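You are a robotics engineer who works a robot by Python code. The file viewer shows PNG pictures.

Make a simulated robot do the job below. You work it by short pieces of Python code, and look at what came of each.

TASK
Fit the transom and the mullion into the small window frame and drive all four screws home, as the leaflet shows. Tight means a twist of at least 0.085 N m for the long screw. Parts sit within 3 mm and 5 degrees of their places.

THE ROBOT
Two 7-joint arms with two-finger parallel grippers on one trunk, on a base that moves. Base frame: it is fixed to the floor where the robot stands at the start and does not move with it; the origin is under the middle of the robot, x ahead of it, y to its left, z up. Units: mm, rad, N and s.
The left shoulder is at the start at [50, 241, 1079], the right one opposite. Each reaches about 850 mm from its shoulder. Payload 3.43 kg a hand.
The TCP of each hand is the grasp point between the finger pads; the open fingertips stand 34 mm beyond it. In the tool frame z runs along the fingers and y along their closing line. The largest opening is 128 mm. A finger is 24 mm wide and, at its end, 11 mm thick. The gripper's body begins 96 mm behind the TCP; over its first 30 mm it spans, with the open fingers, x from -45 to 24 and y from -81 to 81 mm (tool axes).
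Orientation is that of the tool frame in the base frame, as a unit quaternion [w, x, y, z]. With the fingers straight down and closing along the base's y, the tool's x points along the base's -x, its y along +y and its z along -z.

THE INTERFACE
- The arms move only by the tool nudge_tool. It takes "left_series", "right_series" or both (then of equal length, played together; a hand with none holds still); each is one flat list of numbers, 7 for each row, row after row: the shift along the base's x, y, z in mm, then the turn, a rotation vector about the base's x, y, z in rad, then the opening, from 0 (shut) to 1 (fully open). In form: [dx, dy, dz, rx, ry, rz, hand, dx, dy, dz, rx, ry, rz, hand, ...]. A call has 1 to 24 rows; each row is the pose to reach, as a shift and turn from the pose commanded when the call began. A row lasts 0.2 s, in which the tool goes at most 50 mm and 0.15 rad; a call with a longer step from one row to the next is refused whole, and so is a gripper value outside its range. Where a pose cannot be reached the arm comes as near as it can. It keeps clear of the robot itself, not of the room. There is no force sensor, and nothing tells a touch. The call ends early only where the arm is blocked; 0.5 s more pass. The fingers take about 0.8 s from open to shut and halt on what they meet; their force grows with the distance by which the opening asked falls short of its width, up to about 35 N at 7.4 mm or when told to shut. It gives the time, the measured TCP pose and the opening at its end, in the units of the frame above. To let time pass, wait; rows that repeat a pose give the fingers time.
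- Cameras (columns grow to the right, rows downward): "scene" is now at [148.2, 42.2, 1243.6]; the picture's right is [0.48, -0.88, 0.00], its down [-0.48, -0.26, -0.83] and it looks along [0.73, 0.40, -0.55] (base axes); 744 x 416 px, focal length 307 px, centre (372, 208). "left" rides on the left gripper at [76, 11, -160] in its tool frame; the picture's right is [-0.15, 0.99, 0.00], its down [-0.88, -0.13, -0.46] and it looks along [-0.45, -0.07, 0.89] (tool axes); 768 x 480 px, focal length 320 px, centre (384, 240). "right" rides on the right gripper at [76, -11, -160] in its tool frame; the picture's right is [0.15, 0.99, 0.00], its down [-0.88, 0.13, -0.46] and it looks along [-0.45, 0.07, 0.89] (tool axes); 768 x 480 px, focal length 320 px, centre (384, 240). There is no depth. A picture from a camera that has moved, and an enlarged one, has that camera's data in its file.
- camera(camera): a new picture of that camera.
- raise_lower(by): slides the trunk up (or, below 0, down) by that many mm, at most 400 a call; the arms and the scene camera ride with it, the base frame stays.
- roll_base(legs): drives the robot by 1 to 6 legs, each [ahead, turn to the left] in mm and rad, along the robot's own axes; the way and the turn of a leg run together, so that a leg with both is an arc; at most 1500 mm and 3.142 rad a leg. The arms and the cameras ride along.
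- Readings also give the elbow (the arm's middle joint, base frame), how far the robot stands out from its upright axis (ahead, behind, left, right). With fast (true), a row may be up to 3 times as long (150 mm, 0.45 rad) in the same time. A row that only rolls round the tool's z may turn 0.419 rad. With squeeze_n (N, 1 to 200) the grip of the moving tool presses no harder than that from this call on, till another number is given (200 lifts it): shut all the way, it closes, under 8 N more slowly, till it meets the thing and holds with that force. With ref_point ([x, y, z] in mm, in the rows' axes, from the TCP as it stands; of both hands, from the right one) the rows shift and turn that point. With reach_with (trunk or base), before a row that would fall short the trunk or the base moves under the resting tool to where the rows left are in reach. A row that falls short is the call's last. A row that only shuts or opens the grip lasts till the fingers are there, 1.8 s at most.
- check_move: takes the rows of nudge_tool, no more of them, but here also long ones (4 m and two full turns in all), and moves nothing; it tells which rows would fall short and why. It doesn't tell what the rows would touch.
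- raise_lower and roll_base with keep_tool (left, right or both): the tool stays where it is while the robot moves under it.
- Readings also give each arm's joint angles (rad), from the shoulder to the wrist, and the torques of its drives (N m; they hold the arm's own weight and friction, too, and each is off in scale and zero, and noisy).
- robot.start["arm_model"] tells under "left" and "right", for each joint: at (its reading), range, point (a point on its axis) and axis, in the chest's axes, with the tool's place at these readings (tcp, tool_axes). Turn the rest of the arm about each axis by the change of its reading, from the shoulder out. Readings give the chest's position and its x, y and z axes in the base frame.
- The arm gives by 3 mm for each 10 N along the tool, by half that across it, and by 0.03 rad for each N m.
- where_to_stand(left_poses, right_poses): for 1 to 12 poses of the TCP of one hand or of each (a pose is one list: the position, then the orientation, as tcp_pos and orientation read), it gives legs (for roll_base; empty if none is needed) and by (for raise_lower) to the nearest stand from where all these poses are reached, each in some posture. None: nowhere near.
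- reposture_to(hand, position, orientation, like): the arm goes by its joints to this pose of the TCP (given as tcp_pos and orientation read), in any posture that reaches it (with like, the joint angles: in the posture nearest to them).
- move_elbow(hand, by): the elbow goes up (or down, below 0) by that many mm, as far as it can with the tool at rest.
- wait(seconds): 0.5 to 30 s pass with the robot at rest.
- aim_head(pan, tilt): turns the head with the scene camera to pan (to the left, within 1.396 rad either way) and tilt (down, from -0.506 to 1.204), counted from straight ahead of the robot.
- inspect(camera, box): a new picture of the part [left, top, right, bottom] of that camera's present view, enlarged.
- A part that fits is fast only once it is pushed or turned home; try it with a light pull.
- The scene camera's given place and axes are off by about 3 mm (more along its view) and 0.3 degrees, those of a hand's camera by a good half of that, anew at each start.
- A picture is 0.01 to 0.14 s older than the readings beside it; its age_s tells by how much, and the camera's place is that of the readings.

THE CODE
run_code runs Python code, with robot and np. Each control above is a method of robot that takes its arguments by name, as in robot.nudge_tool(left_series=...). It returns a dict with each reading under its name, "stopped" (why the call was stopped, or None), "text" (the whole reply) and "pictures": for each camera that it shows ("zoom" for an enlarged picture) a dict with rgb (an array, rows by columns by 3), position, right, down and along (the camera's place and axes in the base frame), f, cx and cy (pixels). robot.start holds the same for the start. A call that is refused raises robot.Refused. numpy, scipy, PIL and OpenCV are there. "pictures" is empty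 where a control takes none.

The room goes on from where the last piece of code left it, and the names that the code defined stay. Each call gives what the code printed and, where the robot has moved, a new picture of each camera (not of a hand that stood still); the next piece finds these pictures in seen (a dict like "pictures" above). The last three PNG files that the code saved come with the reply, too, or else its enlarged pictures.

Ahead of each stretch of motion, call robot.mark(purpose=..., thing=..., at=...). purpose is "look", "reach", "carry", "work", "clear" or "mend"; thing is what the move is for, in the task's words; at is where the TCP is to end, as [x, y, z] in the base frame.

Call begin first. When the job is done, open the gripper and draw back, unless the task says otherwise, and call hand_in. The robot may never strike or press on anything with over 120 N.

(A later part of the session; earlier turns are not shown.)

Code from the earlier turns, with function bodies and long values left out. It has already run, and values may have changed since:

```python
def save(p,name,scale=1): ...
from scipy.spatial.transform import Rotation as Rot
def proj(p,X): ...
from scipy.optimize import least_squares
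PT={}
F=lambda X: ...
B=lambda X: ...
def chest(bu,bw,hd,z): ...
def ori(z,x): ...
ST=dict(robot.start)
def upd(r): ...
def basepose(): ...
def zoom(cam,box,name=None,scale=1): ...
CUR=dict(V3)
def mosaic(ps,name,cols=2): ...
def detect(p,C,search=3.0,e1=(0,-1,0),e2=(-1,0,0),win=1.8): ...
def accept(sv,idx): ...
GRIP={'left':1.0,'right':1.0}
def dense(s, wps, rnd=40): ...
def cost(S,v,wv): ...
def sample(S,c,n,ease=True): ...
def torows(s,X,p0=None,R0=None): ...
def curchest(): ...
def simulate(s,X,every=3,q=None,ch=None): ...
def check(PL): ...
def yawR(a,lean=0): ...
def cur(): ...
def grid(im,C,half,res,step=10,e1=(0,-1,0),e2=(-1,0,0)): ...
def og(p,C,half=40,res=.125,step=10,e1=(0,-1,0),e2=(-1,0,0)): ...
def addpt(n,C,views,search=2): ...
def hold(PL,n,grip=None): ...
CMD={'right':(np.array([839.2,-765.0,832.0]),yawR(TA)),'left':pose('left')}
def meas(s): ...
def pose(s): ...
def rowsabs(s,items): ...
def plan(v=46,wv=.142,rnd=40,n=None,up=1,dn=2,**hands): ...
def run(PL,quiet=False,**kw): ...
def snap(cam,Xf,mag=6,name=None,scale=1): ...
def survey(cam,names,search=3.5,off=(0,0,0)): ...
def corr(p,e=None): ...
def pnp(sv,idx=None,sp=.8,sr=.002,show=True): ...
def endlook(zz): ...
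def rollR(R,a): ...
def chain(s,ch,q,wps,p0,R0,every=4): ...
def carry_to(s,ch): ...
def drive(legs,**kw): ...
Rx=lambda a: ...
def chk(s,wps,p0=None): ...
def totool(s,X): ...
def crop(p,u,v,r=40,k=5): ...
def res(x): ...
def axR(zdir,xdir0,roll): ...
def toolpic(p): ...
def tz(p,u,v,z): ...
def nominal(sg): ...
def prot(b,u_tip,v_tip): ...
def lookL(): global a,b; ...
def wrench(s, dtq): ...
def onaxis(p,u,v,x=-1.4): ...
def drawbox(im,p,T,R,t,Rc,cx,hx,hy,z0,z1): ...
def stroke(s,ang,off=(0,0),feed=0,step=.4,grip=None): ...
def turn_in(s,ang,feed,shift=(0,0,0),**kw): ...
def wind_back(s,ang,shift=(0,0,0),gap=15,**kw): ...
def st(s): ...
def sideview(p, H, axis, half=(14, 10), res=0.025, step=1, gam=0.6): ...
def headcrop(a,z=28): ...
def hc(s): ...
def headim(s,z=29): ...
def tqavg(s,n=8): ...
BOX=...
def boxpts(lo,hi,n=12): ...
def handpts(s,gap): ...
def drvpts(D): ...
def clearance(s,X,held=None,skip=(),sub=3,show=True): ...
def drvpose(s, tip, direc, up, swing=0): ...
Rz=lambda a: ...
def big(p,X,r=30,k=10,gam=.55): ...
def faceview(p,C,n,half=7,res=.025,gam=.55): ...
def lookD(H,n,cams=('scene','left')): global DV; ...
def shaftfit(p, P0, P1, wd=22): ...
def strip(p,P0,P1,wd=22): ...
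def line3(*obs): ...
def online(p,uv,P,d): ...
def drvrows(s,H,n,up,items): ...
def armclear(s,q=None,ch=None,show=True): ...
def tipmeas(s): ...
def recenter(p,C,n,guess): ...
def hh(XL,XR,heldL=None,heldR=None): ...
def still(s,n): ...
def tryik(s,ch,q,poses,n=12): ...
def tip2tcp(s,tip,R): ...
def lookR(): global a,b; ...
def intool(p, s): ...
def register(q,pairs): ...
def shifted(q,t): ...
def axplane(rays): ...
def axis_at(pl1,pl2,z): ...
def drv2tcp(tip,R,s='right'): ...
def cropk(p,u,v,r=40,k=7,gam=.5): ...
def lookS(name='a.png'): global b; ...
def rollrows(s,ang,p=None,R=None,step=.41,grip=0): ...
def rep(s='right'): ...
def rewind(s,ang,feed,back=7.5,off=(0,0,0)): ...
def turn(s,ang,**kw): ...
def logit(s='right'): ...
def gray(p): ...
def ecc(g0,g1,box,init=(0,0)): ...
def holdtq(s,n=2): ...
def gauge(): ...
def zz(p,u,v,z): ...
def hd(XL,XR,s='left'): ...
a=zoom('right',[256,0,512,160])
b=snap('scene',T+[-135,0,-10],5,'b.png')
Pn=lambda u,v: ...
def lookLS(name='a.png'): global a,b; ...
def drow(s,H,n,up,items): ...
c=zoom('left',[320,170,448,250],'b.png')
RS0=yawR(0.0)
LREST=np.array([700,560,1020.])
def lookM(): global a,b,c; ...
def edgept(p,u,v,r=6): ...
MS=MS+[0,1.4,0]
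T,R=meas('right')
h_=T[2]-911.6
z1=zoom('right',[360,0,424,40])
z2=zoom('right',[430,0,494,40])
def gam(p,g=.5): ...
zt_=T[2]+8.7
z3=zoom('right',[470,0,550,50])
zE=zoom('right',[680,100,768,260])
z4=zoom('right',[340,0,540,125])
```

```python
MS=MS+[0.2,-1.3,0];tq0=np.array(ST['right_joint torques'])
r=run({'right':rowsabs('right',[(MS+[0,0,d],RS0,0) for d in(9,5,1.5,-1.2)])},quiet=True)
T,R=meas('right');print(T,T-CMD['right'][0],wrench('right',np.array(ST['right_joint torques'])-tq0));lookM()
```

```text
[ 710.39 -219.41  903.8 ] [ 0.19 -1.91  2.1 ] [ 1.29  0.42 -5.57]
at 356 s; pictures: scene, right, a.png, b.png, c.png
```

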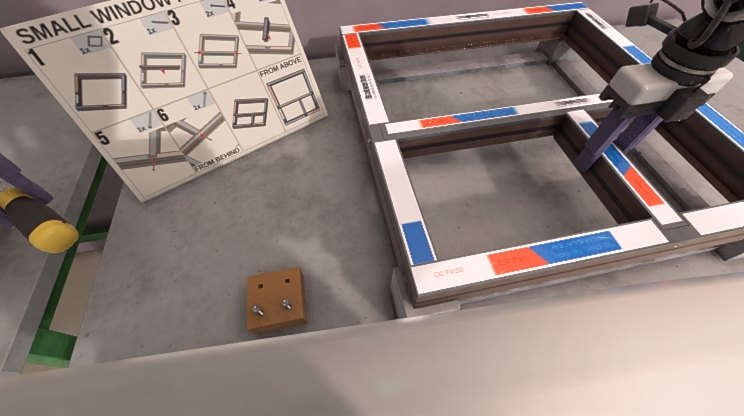

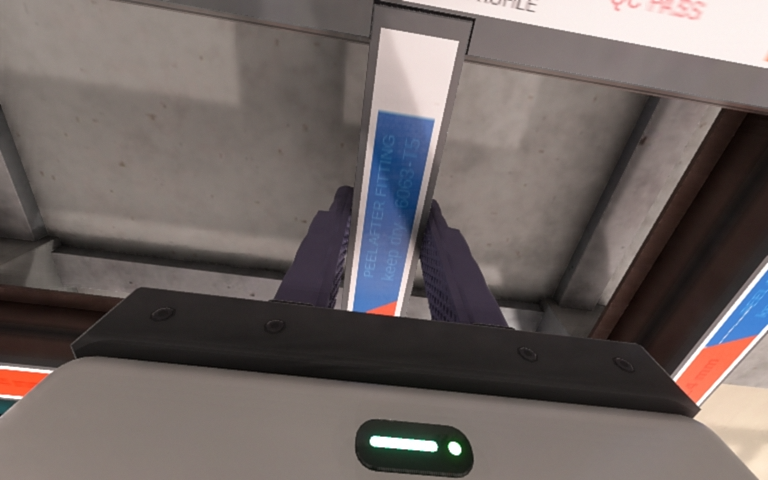

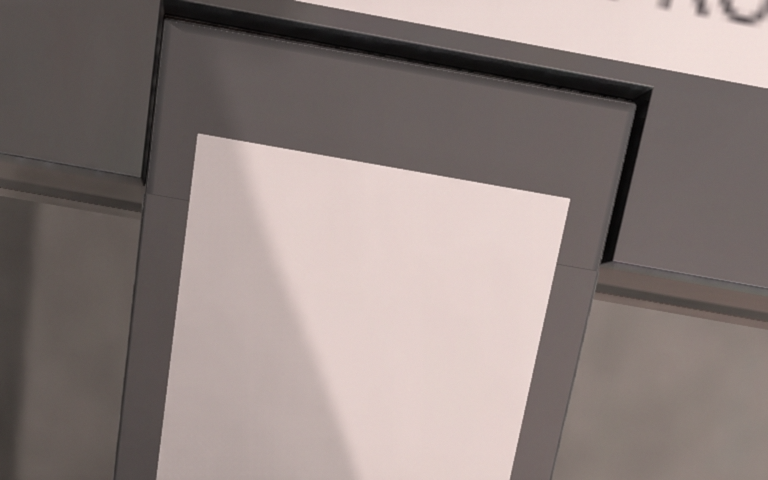

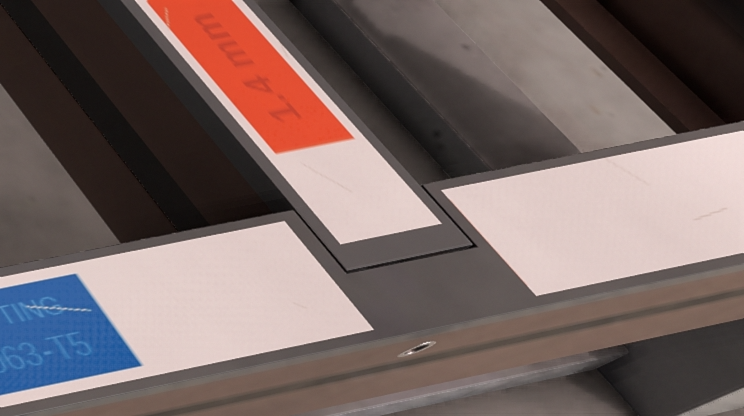

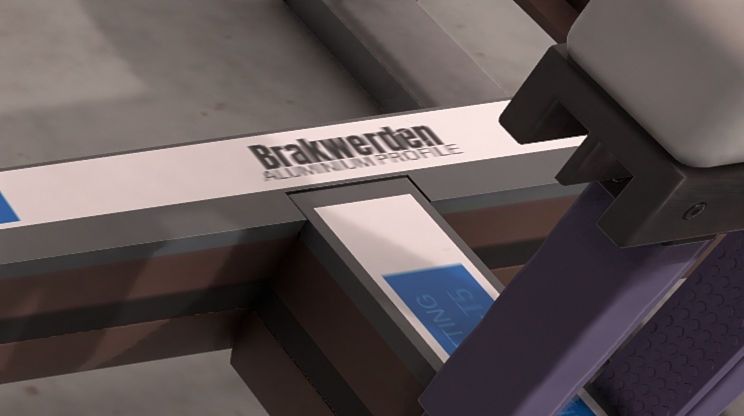

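```python
S0=F(PT['s_0']);g=CMD['right'][0]
old=GRIP['right'];GRIP['right']=60/128
PL=plan(right=[(g+[0,0,82],RS0,60),((620,200,985),RS0,30),((S0[0],S0[1],935),RS0,22),((S0[0],S0[1],890),RS0,22)],rnd=25,v=46,dn=2)
GRIP['right']=old
X=np.vstack([rowsabs('right',[(g+[0,0,1.5],None,60)]),PL['right']]);PL={'right':X}
BOX['mullion']=([560,-239,856],[811,-199,912]);BOX['block']=([570,300,782],[650,380,817]);BOX['s1']=([585,355,800],[595,365,840])
print(len(X));clearance('right',X[1:]);hh(still('left',len(X)),X);hd(still('left',len(X)),X);simulate('right',X,every=5);check(PL)
robot.mark(purpose='clear',thing='mullion',at=B(g+[0,0,82]).tolist())
r=run({'right':X[:1]},quiet=True)
robot.mark(purpose='reach',thing='screw for the front',at=B([S0[0],S0[1],865]).tolist())
r=run({'right':X[1:]})
a=snap('right',[S0[0],S0[1]+3,850],6,'a.png');b=snap('scene',[S0[0],S0[1],850],6,'b.png');c=snap('scene',[690,-219,912],3,'c.png')
```

```text
18
right clearance {('hand', 'mullion'): (8.2, 1), ('hand', 's1'): (23.2, 16)}
hand-hand (131.7, 15)
driver-other hand (93.5, 16)
4 [ 693. -140.  984.] [ 1.97  1.23 -1.79  1.9  -1.39  1.68  0.6 ] 0.0 elb [ 436. -292. 1184.]
9 [648.  72. 985.] [ 1.97  0.76 -1.73  2.16 -1.26  1.52  1.3 ] 0.0 elb [ 549. -213. 1231.]
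14 [601. 277. 953.] [ 1.93  0.06 -1.7   1.93 -1.27  1.35  1.75] 0.0 elb [ 634.  -16. 1248.]
17 [590. 320. 890.] [ 1.83 -0.12 -1.81  1.83 -1.37  1.25  1.82] 0.0 elb [ 642.   37. 1216.]
every row is in reach
t 360.6 stopped None base [308.1  244.52  -0.06] chest z 1140.3 out [454.0, 280.0, 597.0, 298.0]
left tcp [ 701.13  560.89 1019.9 ] z [-0.001, -0.004, -1.0] x [0.707, 0.707, -0.004] gap 23.1 elb [ 488.92  768.06 1194.2 ]
   q [2.126, 1.269, -1.81, 2.032, -1.292, 1.756, 1.62] tq [7.83, -4.3, 5.49, -1.3, 0.04, 0.01, -0.01]
right tcp [590.14 318.43 887.4 ] z [-0.002, -0.002, -1.0] x [1.0, 0.004, -0.002] gap 21.8 elb [ 638.39   38.75 1224.2 ]
   q [1.862, -0.124, -1.829, 1.831, -1.353, 1.222, 1.812] tq [11.02, 2.16, 6.21, -1.46, 0.1, 0.1, -0.08]
  > right joints allow a turn about the tool's z of: [1.222, -4.712]
right meas-cmd [-0.16 -1.32 -2.6 ] [-1.7   2.26  4.02]
at 361 s; pictures: scene, right, a.png, b.png, c.png
```

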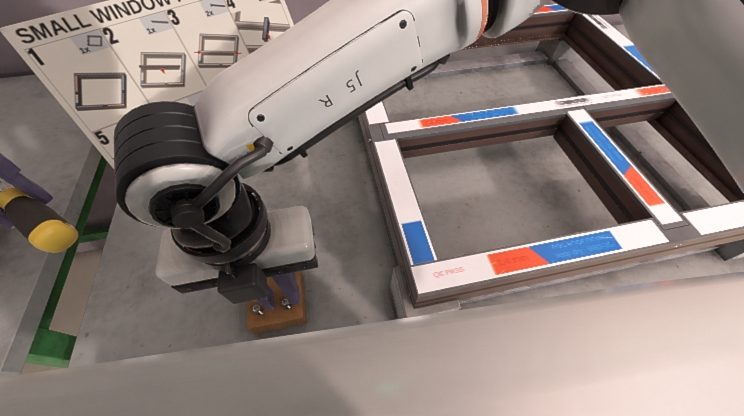

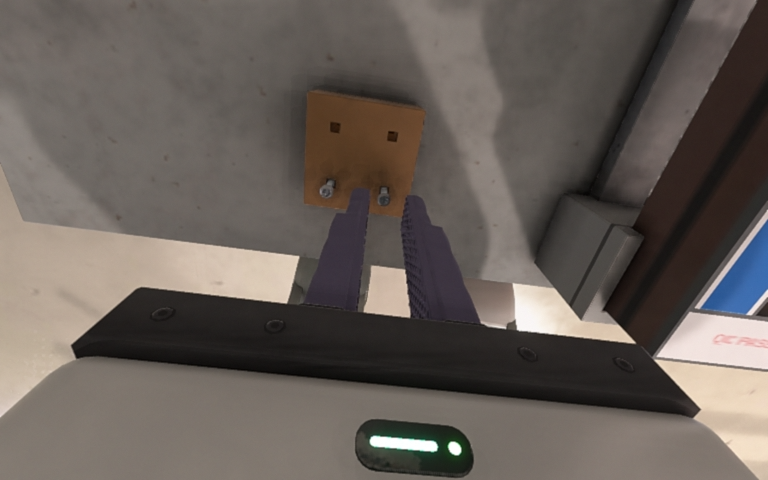

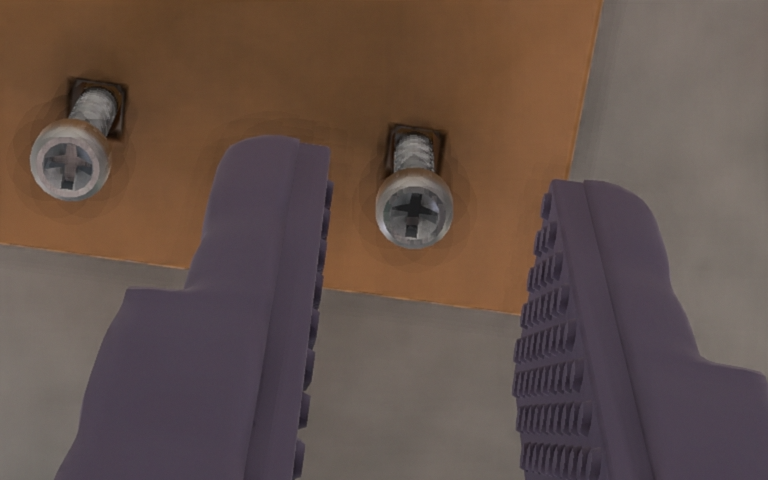

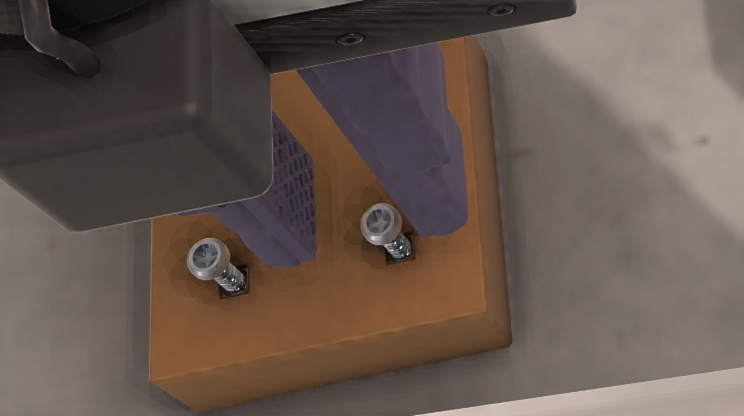

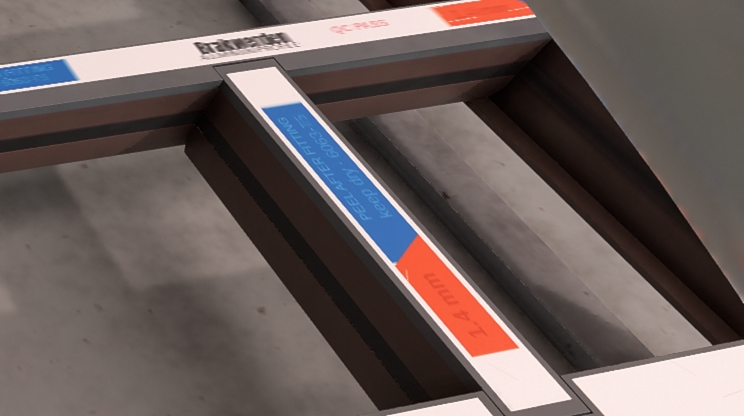

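```python
from scipy.optimize import brentq
zh=brentq(lambda z: np.linalg.norm(tz(a,414.5,217,z)-tz(a,69.5,169.5,z))-40.05,20,80);hT=tz(a,414.5,217,zh);T,R=meas('right');print(zh,T[2]-839.4,hT,tz(a,414.5,217,T[2]-839.4))
```

```text
49.70852015631148 48.0 [-1.16 -0.97 49.71] [-0.54 -1.06 48.  ]
at 361 s; pictures: none, as the robot has not moved
```

```python
g=CMD['right'][0]+[-.9,0.6,0];g[2]=866.0
r=run({'right':rowsabs('right',[(g+[0,0,10],None,20),(g,None,18),(g,None,18),(g,None,0),(g,None,0),(g,None,0)])},quiet=True);print(meas('right')[0],ST['right_finger_gap'])
a=snap('right',[S0[0],S0[1]+5,835],6,'a.png');b=snap('scene',[S0[0],S0[1],850],6,'b.png')
```

```text
[589.03 319.28 864.  ] 8.0
at 363 s; pictures: scene, right, a.png, b.png
```

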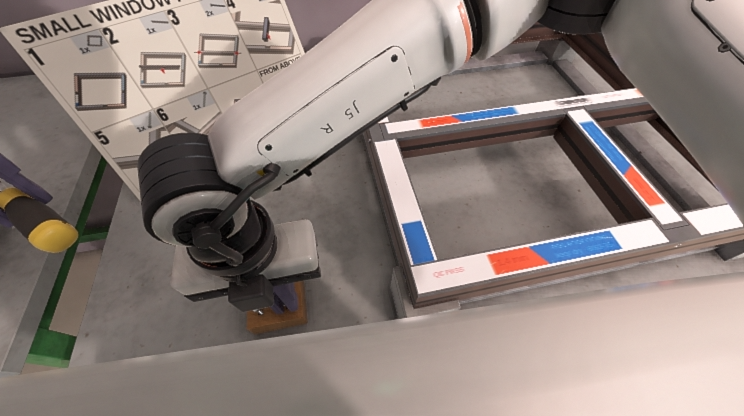

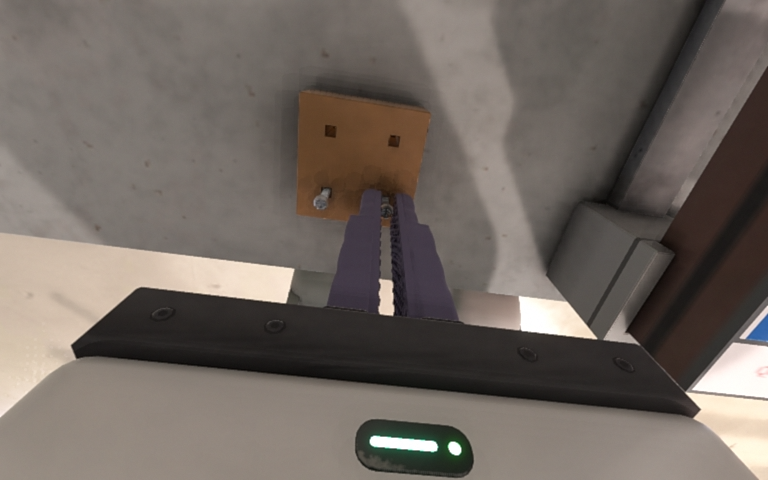

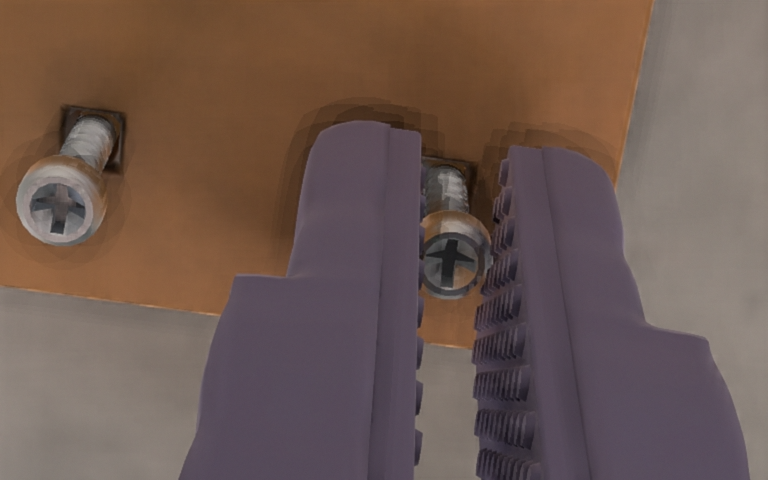

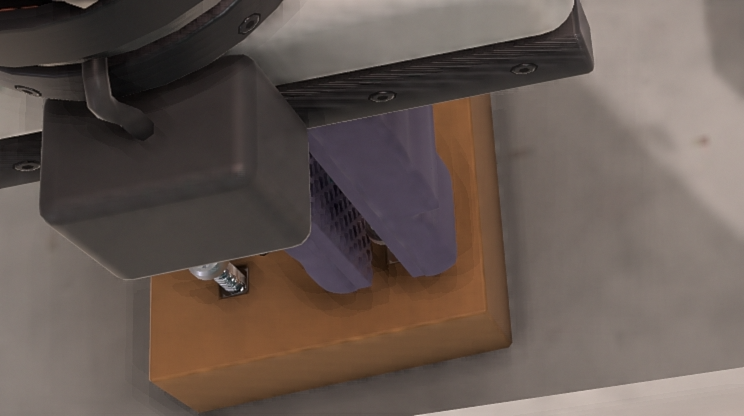

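```python
FH=np.array([539.3,-219.3,896.]);RFw=ori([1,0,0],[0,0,1]);S1p=F(PT['s_1'])
qR=np.array(ST['right_joint angles']);qL=np.array(ST['left_joint angles']);cb=np.array(basepose())
def rel(p,bu,bw,hd_):
    d=Rz(hd_-cb[2]) if False else Rot.from_rotvec([0,0,hd_-cb[2]]).as_matrix()
    return np.array([bu,bw,0])+d@(np.array(p)-[cb[0],cb[1],0])
for bu,bw,hd_,cz_ in((-200,20,0,1140),(-160,30,0,1140),(-200,20,0,1080),(-180,60,-.15,1140)):
    ch=chest(bu,bw,hd_,cz_);print('base',bu,bw,hd_,cz_)
    ya=np.radians(35);RHo=ori([np.cos(ya),np.sin(ya),0],[0,0,1]);PHo=np.array([bu+540,bw-60,985.])
    o=tryik('right',ch,qR,[(rel((590,320,935),bu,bw,hd_),yawR(0)),((bu+640,bw-240,1010),RFw),(FH-[98,0,0],RFw),(FH-[36,0,0],RFw),(PHo-90*F(RHo[:,2]),RHo),(PHo,RHo),(FH-[200,0,0],RFw),(FH-[172,0,0],RFw)],n=20)
    for x in o[1:]: print('  R',x)
    o=tryik('left',ch,qL,[(rel(LREST,bu,bw,hd_),yawR(np.pi/4)),(PHo+51*F(RHo[:,2])+[0,0,22],yawR(ya)),((450,340,900),RFw),(S1p+[-23,0,8],RFw)],n=20)
    for x in o[1:]: print('  L',x)
```

```text
base -200 20 0 1140
  R ([2.14, 0.39, -2.54, 1.94, -2.83, 1.27, 2.34], np.float64(0.286), [104.0, -329.0, 1283.0])
  R ([1.84, 0.23, -2.54, 1.73, -2.83, 1.39, 2.44], np.float64(0.384), [148.0, -281.0, 1204.0])
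  R ([1.78, 0.21, -2.54, 1.44, -2.83, 1.15, 2.38], np.float64(0.366), [152.0, -274.0, 1187.0])
  R ([2.3, -0.25, -2.54, 2.48, -2.83, 1.72, 2.89], np.float64(0.452), [83.0, -134.0, 1325.0])
  R ([2.31, -0.2, -2.54, 2.24, -2.83, 1.43, 2.79], np.float64(0.442), [84.0, -147.0, 1331.0])
  R ([1.84, 0.21, -2.54, 2.1, -2.83, 1.79, 2.57], np.float64(0.389), [149.0, -275.0, 1204.0])
  R ([1.85, 0.22, -2.54, 2.0, -2.83, 1.68, 2.53], np.float64(0.391), [148.0, -278.0, 1207.0])
  L ([1.8, -0.28, -1.77, 0.39, -1.24, 1.68, 1.28], np.float64(0.0), [136.0, 158.0, 1204.0])
  L ([1.91, 0.44, -2.54, 1.71, -2.83, 1.17, 2.3], np.float64(0.48), [125.0, 383.0, 1218.0])
  L ([1.2, 0.05, -2.54, 0.06, -2.83, 0.31, 2.28], np.float64(0.417), [133.0, 265.0, 1012.0])
base -160 30 0 1140
  R ([2.14, 0.39, -2.54, 1.94, -2.83, 1.27, 2.34], np.float64(0.286), [144.0, -319.0, 1283.0])
  R ([1.86, 0.25, -2.54, 1.89, -2.83, 1.53, 2.48], np.float64(0.404), [185.0, -278.0, 1209.0])
  R ([1.83, 0.25, -2.54, 1.63, -2.83, 1.29, 2.41], np.float64(0.392), [187.0, -277.0, 1201.0])
  R ([2.3, -0.25, -2.54, 2.48, -2.83, 1.72, 2.89], np.float64(0.452), [123.0, -124.0, 1325.0])
  R ([2.31, -0.2, -2.54, 2.24, -2.83, 1.43, 2.79], np.float64(0.442), [124.0, -137.0, 1331.0])
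  R ([1.81, 0.21, -2.54, 2.23, -2.83, 1.94, 2.61], np.float64(0.401), [191.0, -264.0, 1197.0])
  R ([1.84, 0.23, -2.54, 2.14, -2.83, 1.83, 2.58], np.float64(0.405), [188.0, -269.0, 1204.0])
  L ([1.8, -0.28, -1.77, 0.39, -1.24, 1.68, 1.28], np.float64(0.0), [176.0, 168.0, 1204.0])
  L ([1.92, 0.42, -2.54, 1.87, -2.83, 1.37, 2.36], np.float64(0.485), [166.0, 387.0, 1222.0])
  L ([1.64, 0.29, -2.54, 1.13, -2.83, 0.87, 2.3], np.float64(0.478), [190.0, 350.0, 1144.0])
base -200 20 0 1080
  R ([2.29, 0.49, -2.54, 1.99, -2.83, 1.15, 2.26], np.float64(0.224), [70.0, -358.0, 1252.0])
  R ([2.0, 0.31, -2.54, 1.85, -2.83, 1.34, 2.4], np.float64(0.334), [129.0, -304.0, 1188.0])
  R ([1.93, 0.28, -2.54, 1.57, -2.83, 1.12, 2.35], np.float64(0.319), [137.0, -296.0, 1172.0])
  R ([2.48, -0.22, -2.54, 2.48, -2.83, 1.58, 2.93], np.float64(0.419), [48.0, -143.0, 1306.0])
  R ([2.49, -0.16, -2.54, 2.29, -2.83, 1.32, 2.83], np.float64(0.399), [48.0, -159.0, 1312.0])
  R ([2.01, 0.28, -2.54, 2.23, -2.83, 1.73, 2.53], np.float64(0.335), [129.0, -297.0, 1194.0])
  R ([2.02, 0.3, -2.54, 2.13, -2.83, 1.62, 2.49], np.float64(0.338), [127.0, -301.0, 1195.0])
  L ([1.87, -0.37, -1.77, 0.06, -1.23, 1.82, 1.1], np.float64(0.023), [120.0, 131.0, 1161.0])
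  L ([1.11, -0.37, -2.54, 0.06, -2.79, 1.16, 2.21], np.float64(0.923), [98.0, 138.0, 939.0])
  L ([1.17, -0.37, -2.54, 0.06, -2.63, 1.01, 2.07], np.float64(0.881), [106.0, 138.0, 954.0])
base -180 60 -0.15 1140
  R ([2.11, 0.16, -2.54, 1.78, -2.83, 1.17, 2.43], np.float64(0.259), [98.0, -264.0, 1283.0])
  R ([1.86, 0.14, -2.54, 1.68, -2.83, 1.27, 2.43], np.float64(0.413), [126.0, -262.0, 1212.0])
  R ([1.79, 0.11, -2.54, 1.38, -2.83, 1.03, 2.37], np.float64(0.39), [132.0, -253.0, 1190.0])
  R ([2.4, -0.37, -2.54, 2.41, -2.83, 1.58, 2.97], np.float64(0.454), [55.0, -95.0, 1338.0])
  R ([2.41, -0.37, -2.54, 2.15, -2.83, 1.29, 2.97], np.float64(0.45), [52.0, -94.0, 1341.0])
  R ([1.83, 0.04, -2.54, 2.13, -2.83, 1.89, 2.97], np.float64(0.565), [134.0, -232.0, 1203.0])
  R ([1.89, 0.14, -2.54, 1.98, -2.83, 1.56, 2.52], np.float64(0.428), [123.0, -262.0, 1222.0])
  L ([1.85, 0.09, -1.77, 0.87, -1.24, 1.62, 1.52], np.float64(0.0), [203.0, 254.0, 1222.0])
  L ([1.89, 0.53, -2.54, 1.92, -2.83, 1.49, 2.37], np.float64(0.478), [189.0, 396.0, 1211.0])
  L ([1.64, 0.42, -2.54, 1.21, -2.83, 0.98, 2.32], np.float64(0.474), [208.0, 362.0, 1145.0])
at 363 s; pictures: none, as the robot has not moved
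```

```python
def oz(az,el,roll):
    az,el,roll=np.radians([az,el,roll]);z=np.array([np.cos(az)*np.cos(el),np.sin(az)*np.cos(el),-np.sin(el)]);x=np.array([np.cos(az)*np.sin(el),np.sin(az)*np.sin(el),np.cos(el)])
    return rollR(ori(z,x),roll)
for bu,bw,hd_,cz_ in((-200,20,0,1140),(-150,20,0,1140),(-200,20,0,1080)):
    ch=chest(bu,bw,hd_,cz_);print('base',bu,bw,hd_,cz_)
    ya=45;RHo=oz(ya,0,90);PHo=np.array([bu+480,bw-40,985.])
    o=tryik('right',ch,qR,[(rel((590,320,935),bu,bw,hd_),yawR(0)),((bu+480,bw-70,980),oz(70,35,75)),((bu+540,bw-160,990),oz(35,0,90)),(FH-[98,0,0],oz(0,0,90)),(FH-[36,0,0],oz(0,0,90)),(PHo-90*F(RHo[:,2]),RHo),(PHo,RHo),(FH-[200,0,0],oz(0,0,90)),(FH-[172,0,0],oz(0,0,90))],n=20)
    for x in o[1:]: print('  R',x)
    o=tryik('left',ch,qL,[(rel(LREST,bu,bw,hd_),yawR(np.pi/4)),(PHo+51*F(RHo[:,2])+[0,0,22],yawR(np.radians(ya))),((380,200,960),oz(-65,35,0)),((470,320,880),oz(-20,0,0)),(S1p+[-23,0,8],RFw)],n=20)
    for x in o[1:]: print('  L',x)
```

```text
base -200 20 0 1140
  R ([1.57, 1.0, -1.66, 1.99, -1.26, 0.57, 0.88], np.float64(0.0), [34.0, -471.0, 1139.0])
  R ([0.22, 0.89, -0.47, 2.11, -2.72, 0.21, 2.05], np.float64(0.0), [-89.0, -457.0, 947.0])
  R ([0.14, -0.12, 0.1, 1.71, -2.83, 0.29, 1.14], np.float64(0.0), [-88.0, -186.0, 838.0])
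  R ([0.34, -0.1, 0.11, 1.45, -2.83, 0.22, 1.14], np.float64(0.0), [-29.0, -194.0, 855.0])
  R ([-0.24, 0.66, -0.17, 2.41, -2.08, 0.39, 1.16], np.float64(0.0), [-190.0, -408.0, 895.0])
  R ([0.05, 0.36, -0.34, 2.22, -2.31, 0.57, 1.22], np.float64(0.0), [-117.0, -324.0, 849.0])
  R ([-0.19, -0.12, 0.07, 2.05, -2.83, 0.3, 1.17], np.float64(0.0), [-189.0, -187.0, 834.0])
  R ([-0.1, -0.12, 0.08, 1.96, -2.83, 0.31, 1.16], np.float64(0.0), [-160.0, -185.0, 832.0])
  L ([1.9, 0.07, -1.76, 1.13, -1.2, 1.57, 1.81], np.float64(0.0), [145.0, 263.0, 1237.0])
  L ([1.41, 1.0, -1.49, 1.55, -0.95, 0.78, -0.91], np.float64(0.0), [31.0, 512.0, 1113.0])
  L ([0.34, 0.64, -0.38, 1.38, -0.63, 0.18, -1.81], np.float64(0.0), [-48.0, 441.0, 908.0])
  L ([0.6, 0.18, 0.03, 0.85, -0.8, 0.18, -2.22], np.float64(0.0), [38.0, 316.0, 899.0])
base -150 20 0 1140
  R ([1.57, 1.0, -1.66, 1.99, -1.26, 0.57, 0.88], np.float64(0.0), [84.0, -471.0, 1139.0])
  R ([0.22, 0.89, -0.47, 2.11, -2.72, 0.21, 2.05], np.float64(0.0), [-39.0, -457.0, 947.0])
  R ([-0.02, -0.13, 0.09, 1.89, -2.83, 0.31, 1.15], np.float64(0.0), [-86.0, -184.0, 832.0])
  R ([0.18, -0.12, 0.11, 1.66, -2.83, 0.28, 1.14], np.float64(0.0), [-26.0, -187.0, 840.0])
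  R ([-0.24, 0.65, -0.17, 2.41, -2.07, 0.4, 1.15], np.float64(0.0), [-141.0, -407.0, 894.0])
  R ([0.05, 0.36, -0.34, 2.22, -2.31, 0.57, 1.21], np.float64(0.0), [-68.0, -323.0, 848.0])
  R ([-0.37, -0.1, 0.05, 2.18, -2.82, 0.26, 1.18], np.float64(0.0), [-192.0, -191.0, 845.0])
  R ([-0.27, -0.11, 0.06, 2.11, -2.83, 0.28, 1.18], np.float64(0.0), [-162.0, -189.0, 837.0])
  L ([1.9, 0.07, -1.76, 1.13, -1.2, 1.57, 1.81], np.float64(0.0), [195.0, 263.0, 1237.0])
  L ([1.48, 1.14, -1.6, 1.77, -0.96, 0.69, -0.85], np.float64(0.0), [46.0, 535.0, 1127.0])
  L ([0.15, 0.7, -0.29, 1.59, -0.58, 0.12, -1.85], np.float64(0.0), [-46.0, 457.0, 905.0])
  L ([0.39, 0.28, -0.09, 1.17, -0.77, 0.03, -2.08], np.float64(0.0), [32.0, 345.0, 872.0])
base -200 20 0 1080
  R ([1.61, 1.0, -1.5, 1.99, -1.23, 0.73, 0.96], np.float64(0.0), [34.0, -471.0, 1088.0])
  R ([0.43, 1.03, -0.57, 2.19, -2.83, 0.31, 2.36], np.float64(0.0), [-65.0, -482.0, 934.0])
  R ([0.22, -0.26, 0.21, 1.85, -2.83, 0.51, 1.0], np.float64(0.0), [-66.0, -144.0, 791.0])
  R ([0.4, -0.23, 0.24, 1.59, -2.83, 0.43, 0.98], np.float64(0.0), [-13.0, -154.0, 809.0])
  R ([-0.1, 0.22, 0.07, 2.48, -2.03, 0.95, 1.06], np.float64(0.034), [-160.0, -292.0, 778.0])
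  R ([0.13, 0.17, -0.22, 2.31, -2.36, 0.88, 1.24], np.float64(0.0), [-90.0, -268.0, 779.0])
  R ([-0.11, -0.24, 0.13, 2.2, -2.83, 0.54, 1.07], np.float64(0.0), [-164.0, -149.0, 778.0])
  R ([-0.02, -0.26, 0.15, 2.11, -2.83, 0.54, 1.05], np.float64(0.0), [-136.0, -145.0, 779.0])
  L ([1.99, 0.04, -1.73, 1.02, -1.14, 1.67, 1.76], np.float64(0.0), [134.0, 253.0, 1205.0])
  L ([1.51, 1.01, -1.43, 1.55, -0.98, 0.89, -0.8], np.float64(0.0), [32.0, 513.0, 1071.0])
  L ([0.44, 0.83, -0.54, 1.53, -0.87, 0.02, -1.36], np.float64(0.0), [-41.0, 482.0, 891.0])
  L ([0.66, 0.49, -0.53, 1.08, -1.04, -0.18, -1.41], np.float64(0.0), [34.0, 399.0, 871.0])
at 363 s; pictures: none, as the robot has not moved
```

```python
g=CMD['right'][0]
RC_=oz(90+np.degrees(cb[2]),0,90);PC=np.array([785,256,1035.])
PL=plan(right=[(g+[0,0,62],RS0,0),(PC,RC_,0)],v=36,rnd=22,up=1,dn=1)
print(len(PL['right']));print(PL['right'][:5,:3].round(1));clearance('right',PL['right'],held=(np.array([[0,0,z] for z in(30,50,79.)]),2.5));hh(still('left',len(PL['right'])),PL['right']);hd(still('left',len(PL['right'])),PL['right']);qR2=simulate('right',PL['right'],every=5);check(PL)
for bu,bw,hd_ in((218,250,-1.57),(200,270,-1.52),(235,230,-1.62),(218,250,-1.4)):
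    ch=chest(bu,bw,hd_,1140);print('base',bu,bw,hd_)
    RHo=oz(0,0,90);PHo=np.array([310,-219,1000.])
    o=tryik('right',ch,qR2,[(rel(PC,bu,bw,hd_),oz(np.degrees(hd_)+90,0,90)),(FH-[98,0,0],RHo),(FH-[36,0,0],RHo),(PHo-[90,0,0],RHo),(PHo,RHo),(FH-[200,0,0],RHo),(FH-[172,0,0],RHo)],n=20)
    for x in o[1:]: print('  R',x)
    o=tryik('left',ch,qL,[(rel(LREST,bu,bw,hd_),yawR(np.pi/4+hd_-cb[2])),(PHo+[51,0,22],yawR(0))],n=20)
    for x in o: print('  L',x)
```

```text
14
[[589.4 320.4 883.4]
 [590.3 320.1 918.2]
 [605.4 315.1 936.8]
 [622.5 309.5 946.1]
 [639.6 303.8 955.5]]
right clearance {('hand', 'block'): (23.8, 0), ('hand', 's1'): (19.7, 0), ('held', 'table'): (7.9, 0), ('held', 'block'): (-19.1, 0)}
hand-hand (131.9, 1)
driver-other hand (93.2, 0)
4 [640. 304. 955.] [ 1.83  0.29 -1.7   2.   -1.41  1.02  1.65] 0.0 elb [ 631.  -87. 1214.]
9 [ 725.  276. 1002.] [ 1.39  0.7  -1.45  1.94 -1.14  0.64  0.92] 0.0 elb [ 576. -200. 1098.]
13 [ 785.  256. 1035.] [ 0.94  0.62 -1.03  1.66 -0.68  0.73  0.25] 0.0 elb [ 549. -180.  995.]
every row is in reach
base 218 250 -1.57
  R ([0.79, 0.06, -1.12, 1.13, -0.78, 0.66, -0.09], np.float64(0.0), [-23.0, -27.0, 927.0])
  R ([0.82, -0.14, -1.12, 0.91, -0.78, 0.66, -0.15], np.float64(0.0), [39.0, -29.0, 939.0])
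  R ([0.83, 0.7, -0.97, 1.66, -0.63, 0.81, 0.14], np.float64(0.0), [-210.0, 10.0, 980.0])
  R ([0.9, 0.5, -1.09, 1.61, -0.74, 0.65, 0.2], np.float64(0.0), [-156.0, -27.0, 974.0])
  R ([0.73, 0.33, -1.07, 1.35, -0.74, 0.74, -0.07], np.float64(0.0), [-108.0, -7.0, 925.0])
  R ([0.75, 0.26, -1.09, 1.31, -0.75, 0.71, -0.07], np.float64(0.0), [-87.0, -14.0, 924.0])
  L ([2.13, 1.27, -1.81, 2.03, -1.29, 1.76, 1.62], np.float64(0.0), [749.0, 104.0, 1195.0])
  L ([2.03, 0.56, -1.83, 1.63, -1.18, 1.55, 2.59], np.float64(0.0), [607.0, -46.0, 1257.0])
base 200 270 -1.52
  R ([0.81, 0.03, -1.09, 1.04, -0.77, 0.68, -0.12], np.float64(0.0), [-19.0, -23.0, 933.0])
  R ([0.86, -0.18, -1.07, 0.78, -0.76, 0.69, -0.2], np.float64(0.0), [46.0, -23.0, 950.0])
  R ([0.83, 0.69, -0.96, 1.62, -0.64, 0.8, 0.14], np.float64(0.0), [-214.0, 7.0, 981.0])
  R ([0.91, 0.49, -1.07, 1.55, -0.73, 0.65, 0.2], np.float64(0.0), [-157.0, -28.0, 975.0])
  R ([0.75, 0.32, -1.04, 1.29, -0.73, 0.74, -0.08], np.float64(0.0), [-108.0, -7.0, 927.0])
  R ([0.77, 0.25, -1.06, 1.24, -0.74, 0.72, -0.08], np.float64(0.0), [-86.0, -13.0, 927.0])
  L ([2.13, 1.27, -1.81, 2.03, -1.29, 1.76, 1.62], np.float64(0.0), [738.0, 150.0, 1195.0])
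  L ([2.0, 0.49, -1.83, 1.5, -1.19, 1.56, 2.48], np.float64(0.0), [586.0, -19.0, 1254.0])
base 235 230 -1.62
  R ([0.77, 0.08, -1.16, 1.22, -0.8, 0.64, -0.06], np.float64(0.0), [-26.0, -29.0, 923.0])
  R ([0.79, -0.11, -1.17, 1.02, -0.81, 0.63, -0.11], np.float64(0.0), [33.0, -34.0, 931.0])
  R ([0.82, 0.71, -0.98, 1.69, -0.63, 0.83, 0.14], np.float64(0.0), [-206.0, 13.0, 980.0])
  R ([0.9, 0.51, -1.1, 1.66, -0.74, 0.66, 0.21], np.float64(0.0), [-154.0, -25.0, 973.0])
  R ([0.72, 0.35, -1.1, 1.41, -0.74, 0.74, -0.06], np.float64(0.0), [-108.0, -7.0, 923.0])
  R ([0.74, 0.28, -1.12, 1.37, -0.76, 0.71, -0.06], np.float64(0.0), [-87.0, -14.0, 921.0])
  L ([2.13, 1.27, -1.81, 2.03, -1.29, 1.76, 1.62], np.float64(0.0), [758.0, 57.0, 1195.0])
  L ([2.06, 0.61, -1.83, 1.76, -1.17, 1.54, 2.7], np.float64(0.0), [625.0, -75.0, 1260.0])
base 218 250 -1.4
  R ([0.72, 0.29, -1.07, 1.36, -0.78, 0.53, -0.05], np.float64(0.0), [-46.0, -55.0, 918.0])
  R ([0.77, 0.1, -1.09, 1.18, -0.8, 0.51, -0.08], np.float64(0.0), [13.0, -61.0, 923.0])
  R ([0.64, 0.94, -0.82, 1.83, -0.55, 0.73, 0.08], np.float64(0.0), [-229.0, -6.0, 993.0])
  R ([0.79, 0.74, -1.0, 1.79, -0.71, 0.55, 0.2], np.float64(0.0), [-174.0, -50.0, 979.0])
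  R ([0.61, 0.55, -0.97, 1.54, -0.71, 0.64, -0.08], np.float64(0.0), [-128.0, -30.0, 924.0])
  R ([0.65, 0.48, -1.0, 1.5, -0.73, 0.6, -0.06], np.float64(0.0), [-107.0, -38.0, 921.0])
  L ([2.13, 1.27, -1.81, 2.03, -1.29, 1.76, 1.62], np.float64(0.0), [766.0, 196.0, 1195.0])
  L ([1.99, 0.31, -1.8, 1.43, -1.16, 1.54, 2.47], np.float64(0.0), [585.0, -18.0, 1259.0])
at 363 s; pictures: scene
```

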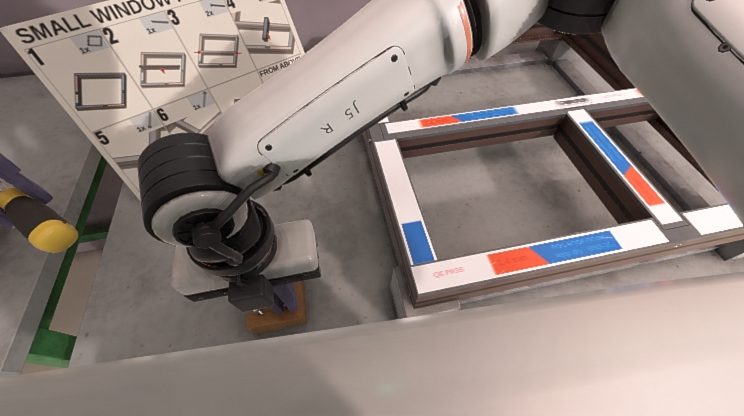

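```python
g=CMD['right'][0];PC=np.array([778,70,1035.])
X0=rowsabs('right',[(g+[0,0,d],RS0,0) for d in(8,24,48)])
oldc=CMD['right'];CMD['right']=(g+[0,0,48],RS0)
PL=plan(right=[(g+[0,-10,95],RS0,0),((680,170,1030),oz(87,55,90),0),(PC,RC_,0)],v=40,rnd=25,up=0,dn=1);CMD['right']=oldc
X=np.vstack([X0,PL['right']]);PL={'right':X}
print(len(X));clearance('right',X[2:],held=(np.array([[0,0,z] for z in(30,50,79.)]),2.5));qR2=simulate('right',X,every=3);check(PL)
```

```text
16
right clearance {('hand', 's1'): (22.5, 0), ('held', 'table'): (18.1, 0), ('held', 'block'): (-16.5, 0)}
2 [589. 320. 914.] [ 1.9  -0.11 -1.77  1.83 -1.3   1.26  1.8 ] 0.0 elb [ 636.   36. 1235.]
5 [627. 253. 989.] [ 1.93  0.35 -1.64  2.05 -1.27  1.22  1.63] 0.0 elb [ 616. -106. 1242.]
8 [ 685.  165. 1030.] [ 1.74  0.89 -1.51  2.08 -1.12  1.08  1.14] 0.0 elb [ 534. -241. 1178.]
11 [ 728.  121. 1032.] [ 1.42  1.1  -1.37  1.92 -0.76  0.93  0.54] 0.0 elb [ 483. -276. 1120.]
14 [ 771.   77. 1035.] [ 1.09  1.06 -1.2   1.61 -0.28  1.06 -0.01] 0.0 elb [ 477. -270. 1070.]
15 [ 778.   70. 1035.] [ 1.05  1.03 -1.18  1.55 -0.22  1.1  -0.08] 0.0 elb [ 480. -266. 1060.]
every row is in reach
at 363 s; pictures: scene
```

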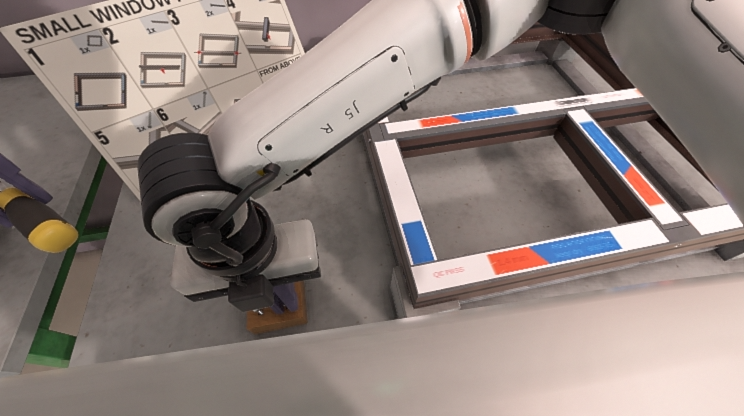

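```python
robot.mark(purpose='carry',thing='screw for the front',at=B(FH-[36,0,0]).tolist())
r=run(PL,quiet=True);rep_=lambda s:print(s,meas(s)[0].round(1),ST[s+'_joint angles'],F(ST[s+'_elbow']).round(0),ST[s+'_finger_gap']);rep_('right')
assert F(ST['right_elbow'])[2]>1010 and ST['right_finger_gap']>6
r=drive([[-90,0],[0,-1.51]])
r=upd(robot.aim_head(pan=0.45,tilt=0.8));CUR.clear()
a=zoom('right',[320,170,448,250],'a.png')
```

```text
right [ 777.6   68.2 1033. ] [1.031, 1.038, -1.154, 1.552, -0.234, 1.101, -0.068] [ 480. -267. 1057.] 8.0
t 371.0 stopped None base [218.66 251.04  -1.57] chest z 1140.9 out [580.0, 280.0, 597.0, 565.0]
left tcp [ 560.42 -117.71 1020.6 ] z [-0.007, -0.001, -1.0] x [0.756, -0.655, -0.005] gap 23.5 elb [ 752.01  104.34 1192.6 ]
   q [2.126, 1.271, -1.808, 2.033, -1.292, 1.756, 1.623] tq [8.32, -3.79, 5.67, -1.51, 0.09, -0.05, -0.05]
right tcp [  76.19 -230.84 1032.5 ] z [1.0, 0.002, -0.008] x [0.002, -1.0, -0.001] gap 8.0 elb [-280.11   48.1  1055.2 ]
   q [1.031, 1.038, -1.154, 1.55, -0.237, 1.103, -0.066] tq [12.63, 3.0, 7.39, 1.25, 0.84, 0.1, -0.11]
at 372 s; pictures: scene, right, left, a.png
```

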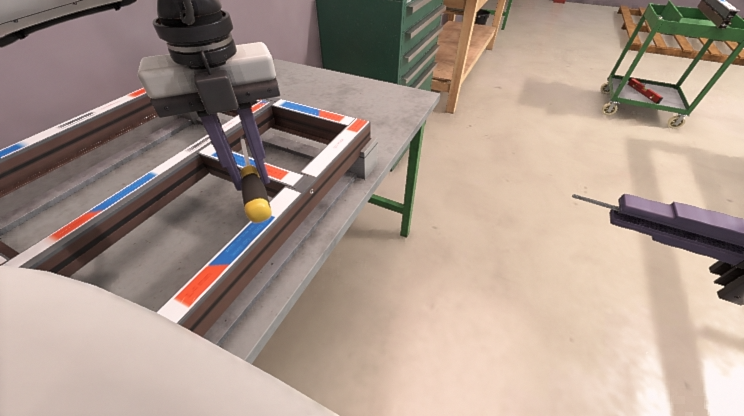

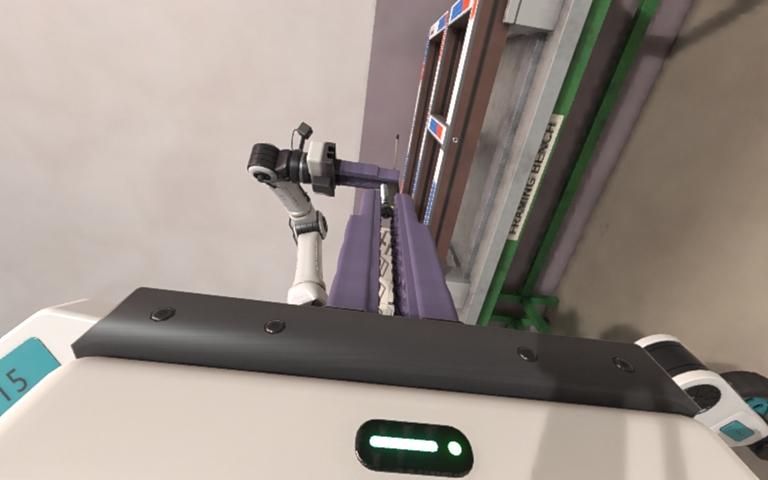

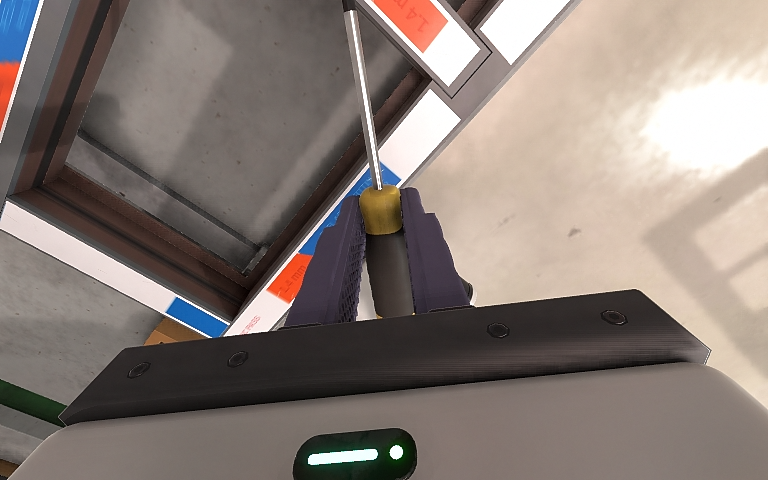

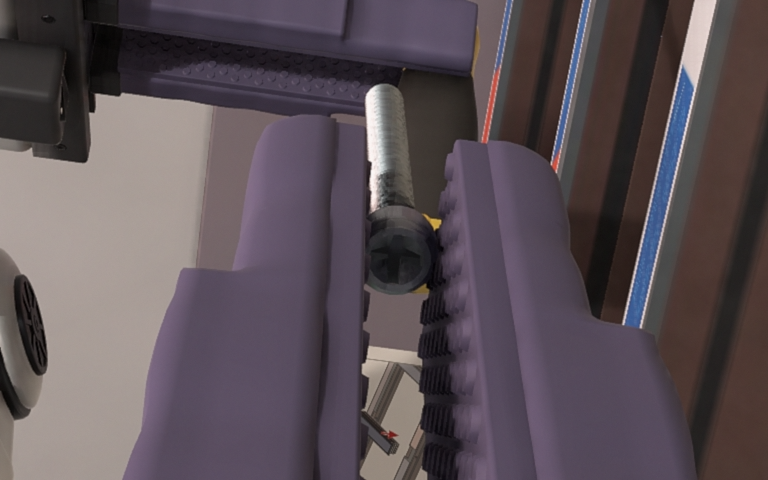

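```python
hT=tz(a,396.5,260,25.5);tT=tz(a,384,102,78.5);print(hT,tT);SCR={'right':{'head':hT,'tip':tT}}
dT=(tT-hT)/np.linalg.norm(tT-hT)
R0_=oz(0,0,90);RI=R0_@Rot.from_rotvec(np.cross(dT,[0,0,1.])).as_matrix();print('screw dir',F(RI@dT))
pre=tip2tcp('right',FH+[-20,0,0],RI);print(pre)
PL=plan(right=[(pre+[-70,0,8],RI,0),(pre,RI,0)],v=44,rnd=35,dn=3)
clearance('right',np.vstack([PL['right'],rowsabs('right',[(pre+[63,0,0],RI,0)])]));hh(still('left',len(PL['right'])),PL['right']);simulate('right',PL['right']);check(PL)
r=run(PL)
def lookF():
    global a,b,c
    a=snap('right',FH+[-8,0,0],6);b=snap('scene',FH+[-15,0,0],6);c=snap('left',FH+[-15,0,0],6)
    save(a,'a.png');save(b,'b.png');save(c,'c.png')
lookF();print(proj(corr(a),B(FH)),proj(corr(b),B(FH)),proj(corr(c),B(FH)),proj(toolpic(a),tT))
```

```text
[-0.17  0.16 25.5 ] [-0.14 -1.18 78.5 ]
screw dir [ 1. -0.  0.]
[ 440.8  -219.49  896.8 ]
right clearance {('hand', 'front'): (3.8, 11), ('hand', 'frontlip'): (23.5, 11), ('hand', 'mullion'): (24.8, 11)}
hand-hand (135.7, 10)
2 [ 176. -227.  989.] [ 0.99  0.84 -1.22  1.6  -0.32  0.86 -0.1 ] 0.0 elb [-241.   11. 1026.]
5 [ 295. -222.  937.] [ 0.95  0.55 -1.31  1.5  -0.4   0.66 -0.16] 0.0 elb [-166.  -28.  986.]
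8 [ 408. -219.  901.] [ 0.93  0.22 -1.35  1.25 -0.44  0.57 -0.22] 0.0 elb [-69. -48. 960.]
10 [ 441. -219.  897.] [ 0.93  0.12 -1.35  1.15 -0.45  0.56 -0.24] 0.0 elb [-38. -51. 958.]
every row is in reach
t 375.0 stopped None base [218.44 251.    -1.57] chest z 1140.7 out [569.0, 280.0, 597.0, 329.0]
left tcp [ 560.14 -117.94 1020.4 ] z [-0.005, -0.002, -1.0] x [0.756, -0.655, -0.003] gap 23.5 elb [ 751.73  108.38 1194.9 ]
   q [2.126, 1.271, -1.808, 2.033, -1.29, 1.756, 1.623] tq [7.9, -3.75, 5.56, -1.32, 0.05, 0.0, -0.02]
right tcp [ 440.09 -217.48  899.  ] z [1.0, -0.001, -0.021] x [-0.001, -1.0, 0.0] gap 8.0 elb [-41.68 -51.31 954.2 ]
   q [0.925, 0.127, -1.353, 1.176, -0.452, 0.552, -0.23] tq [14.16, -1.02, 5.74, 3.28, 0.47, 0.27, -0.07]
  > right joints allow a turn about the tool's z of: [4.014, -3.142]
right meas-cmd [-0.71  2.01  2.2 ] [-0.03 -4.06 -1.47]
[379.72 222.88] [330.96 194.44] [313.94 162.44] [378. 270.]
at 375 s; pictures: scene, right, a.png, b.png, c.png
```

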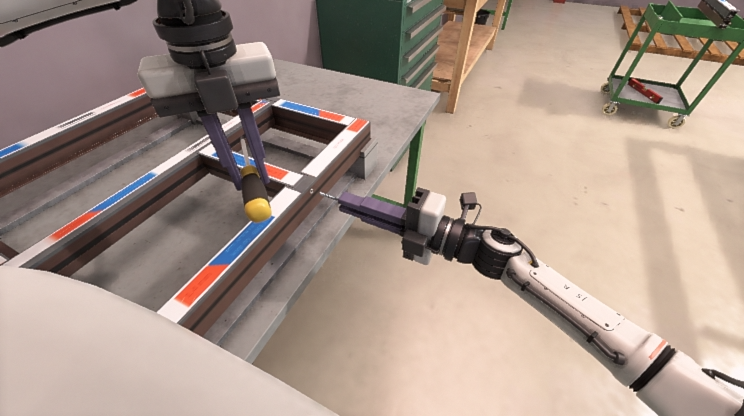

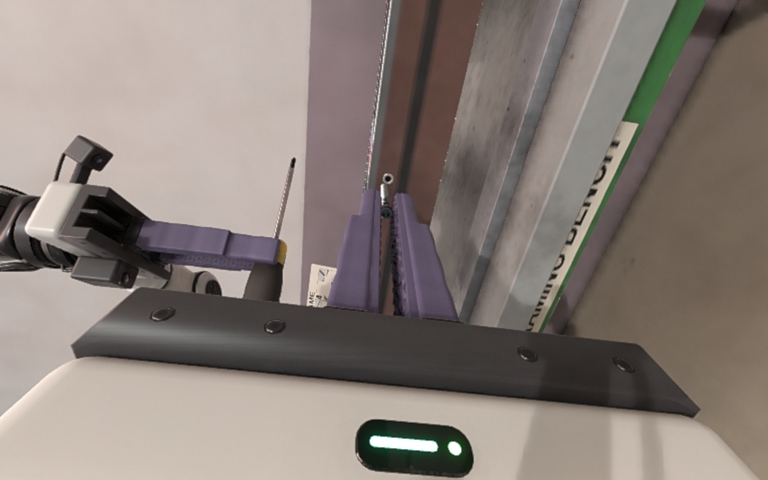

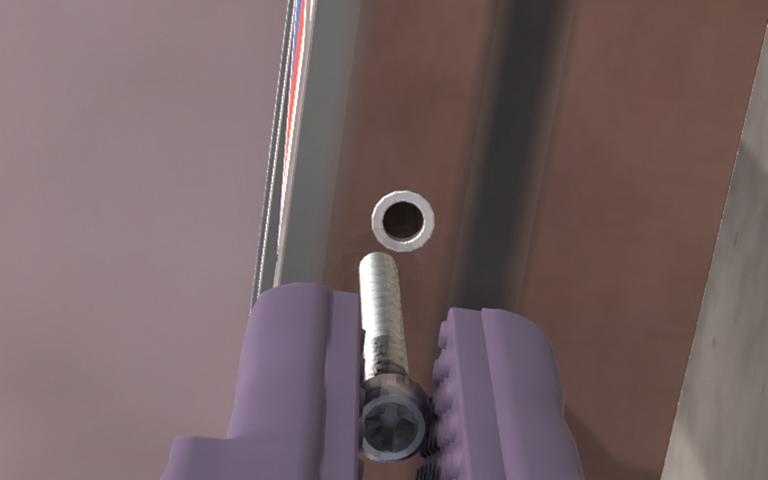

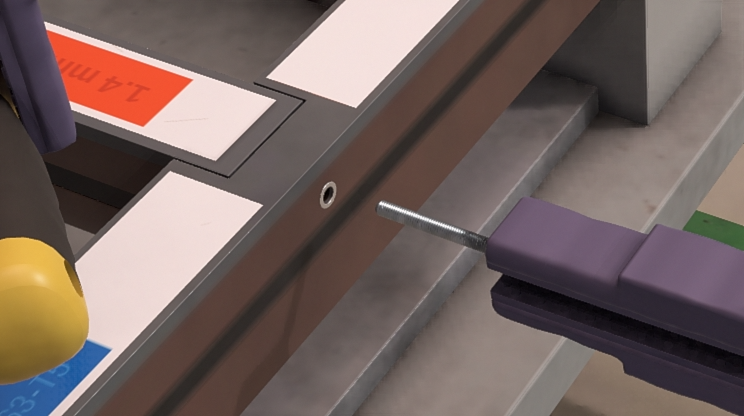

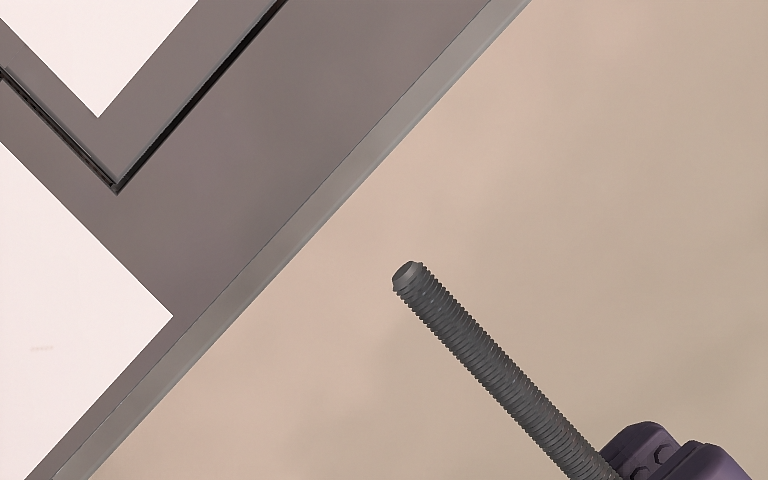

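```python
def offset(P0,views):
    # views: (picture, uv of the moving point, uv of the target); P0: rough place of the moving point (frame)
    def res(d):
        return np.concatenate([(proj(corr(p),B(P0+d))-proj(corr(p),B(P0))-(np.array(t,float)-m))/(p['f']/np.linalg.norm(p['position']-B(P0)))/sg for p,m,t,sg in views])
    s=least_squares(res,np.zeros(3));print('offset',s.x.round(2),'res',s.fun.round(1),'sd',np.sqrt(np.diag(np.linalg.inv(s.jac.T@s.jac))).round(2));return s.x
T,R=meas('right');tipW=T+F(R@tT)
d=offset(tipW,[(a,(378,270),(403,221),.15),(b,(381,206.5),(328,195),.3)])
print('left cam tip',zz(c,403,274,896-d[2]),'notch corner',zz(c,118,193,911.6),'edge',zz(c,300,208,911.6))
```

```text
offset [20.49 -0.81 -3.77] res [ 0.4  0.5  0.1 -1.2] sd [0.32 0.16 0.15]
left cam tip [ 520.5 -217.4  899.8] notch corner [ 559.7 -198.2  911.6] edge [ 540.6 -212.2  911.6]
at 375 s; pictures: none, as the robot has not moved
```

```python
g=CMD['right'][0];d=np.array([17.0,-.9,-3.4])
r=run({'right':rowsabs('right',[(g+d*[.6,.9,.9],None,0),(g+d,None,0)])},quiet=True);print(meas('right')[0]-CMD['right'][0])
def lookF2(X=FH):
    global a,b
    a=snap('right',X+[-8,0,0],6);b=snap('scene',X+[-15,0,0],6)
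    mosaic([cropk(a,*proj(corr(a),B(X)),64,5,.7),cropk(b,*proj(corr(b),B(X+[-4,0,0])),40,8,.7)],'a.png')
lookF2();print('tip px',proj(toolpic(a),tT))
```

```text
[-0.99 -0.5   1.6 ]
tip px [402. 210.]
at 376 s; pictures: scene, right, a.png
```

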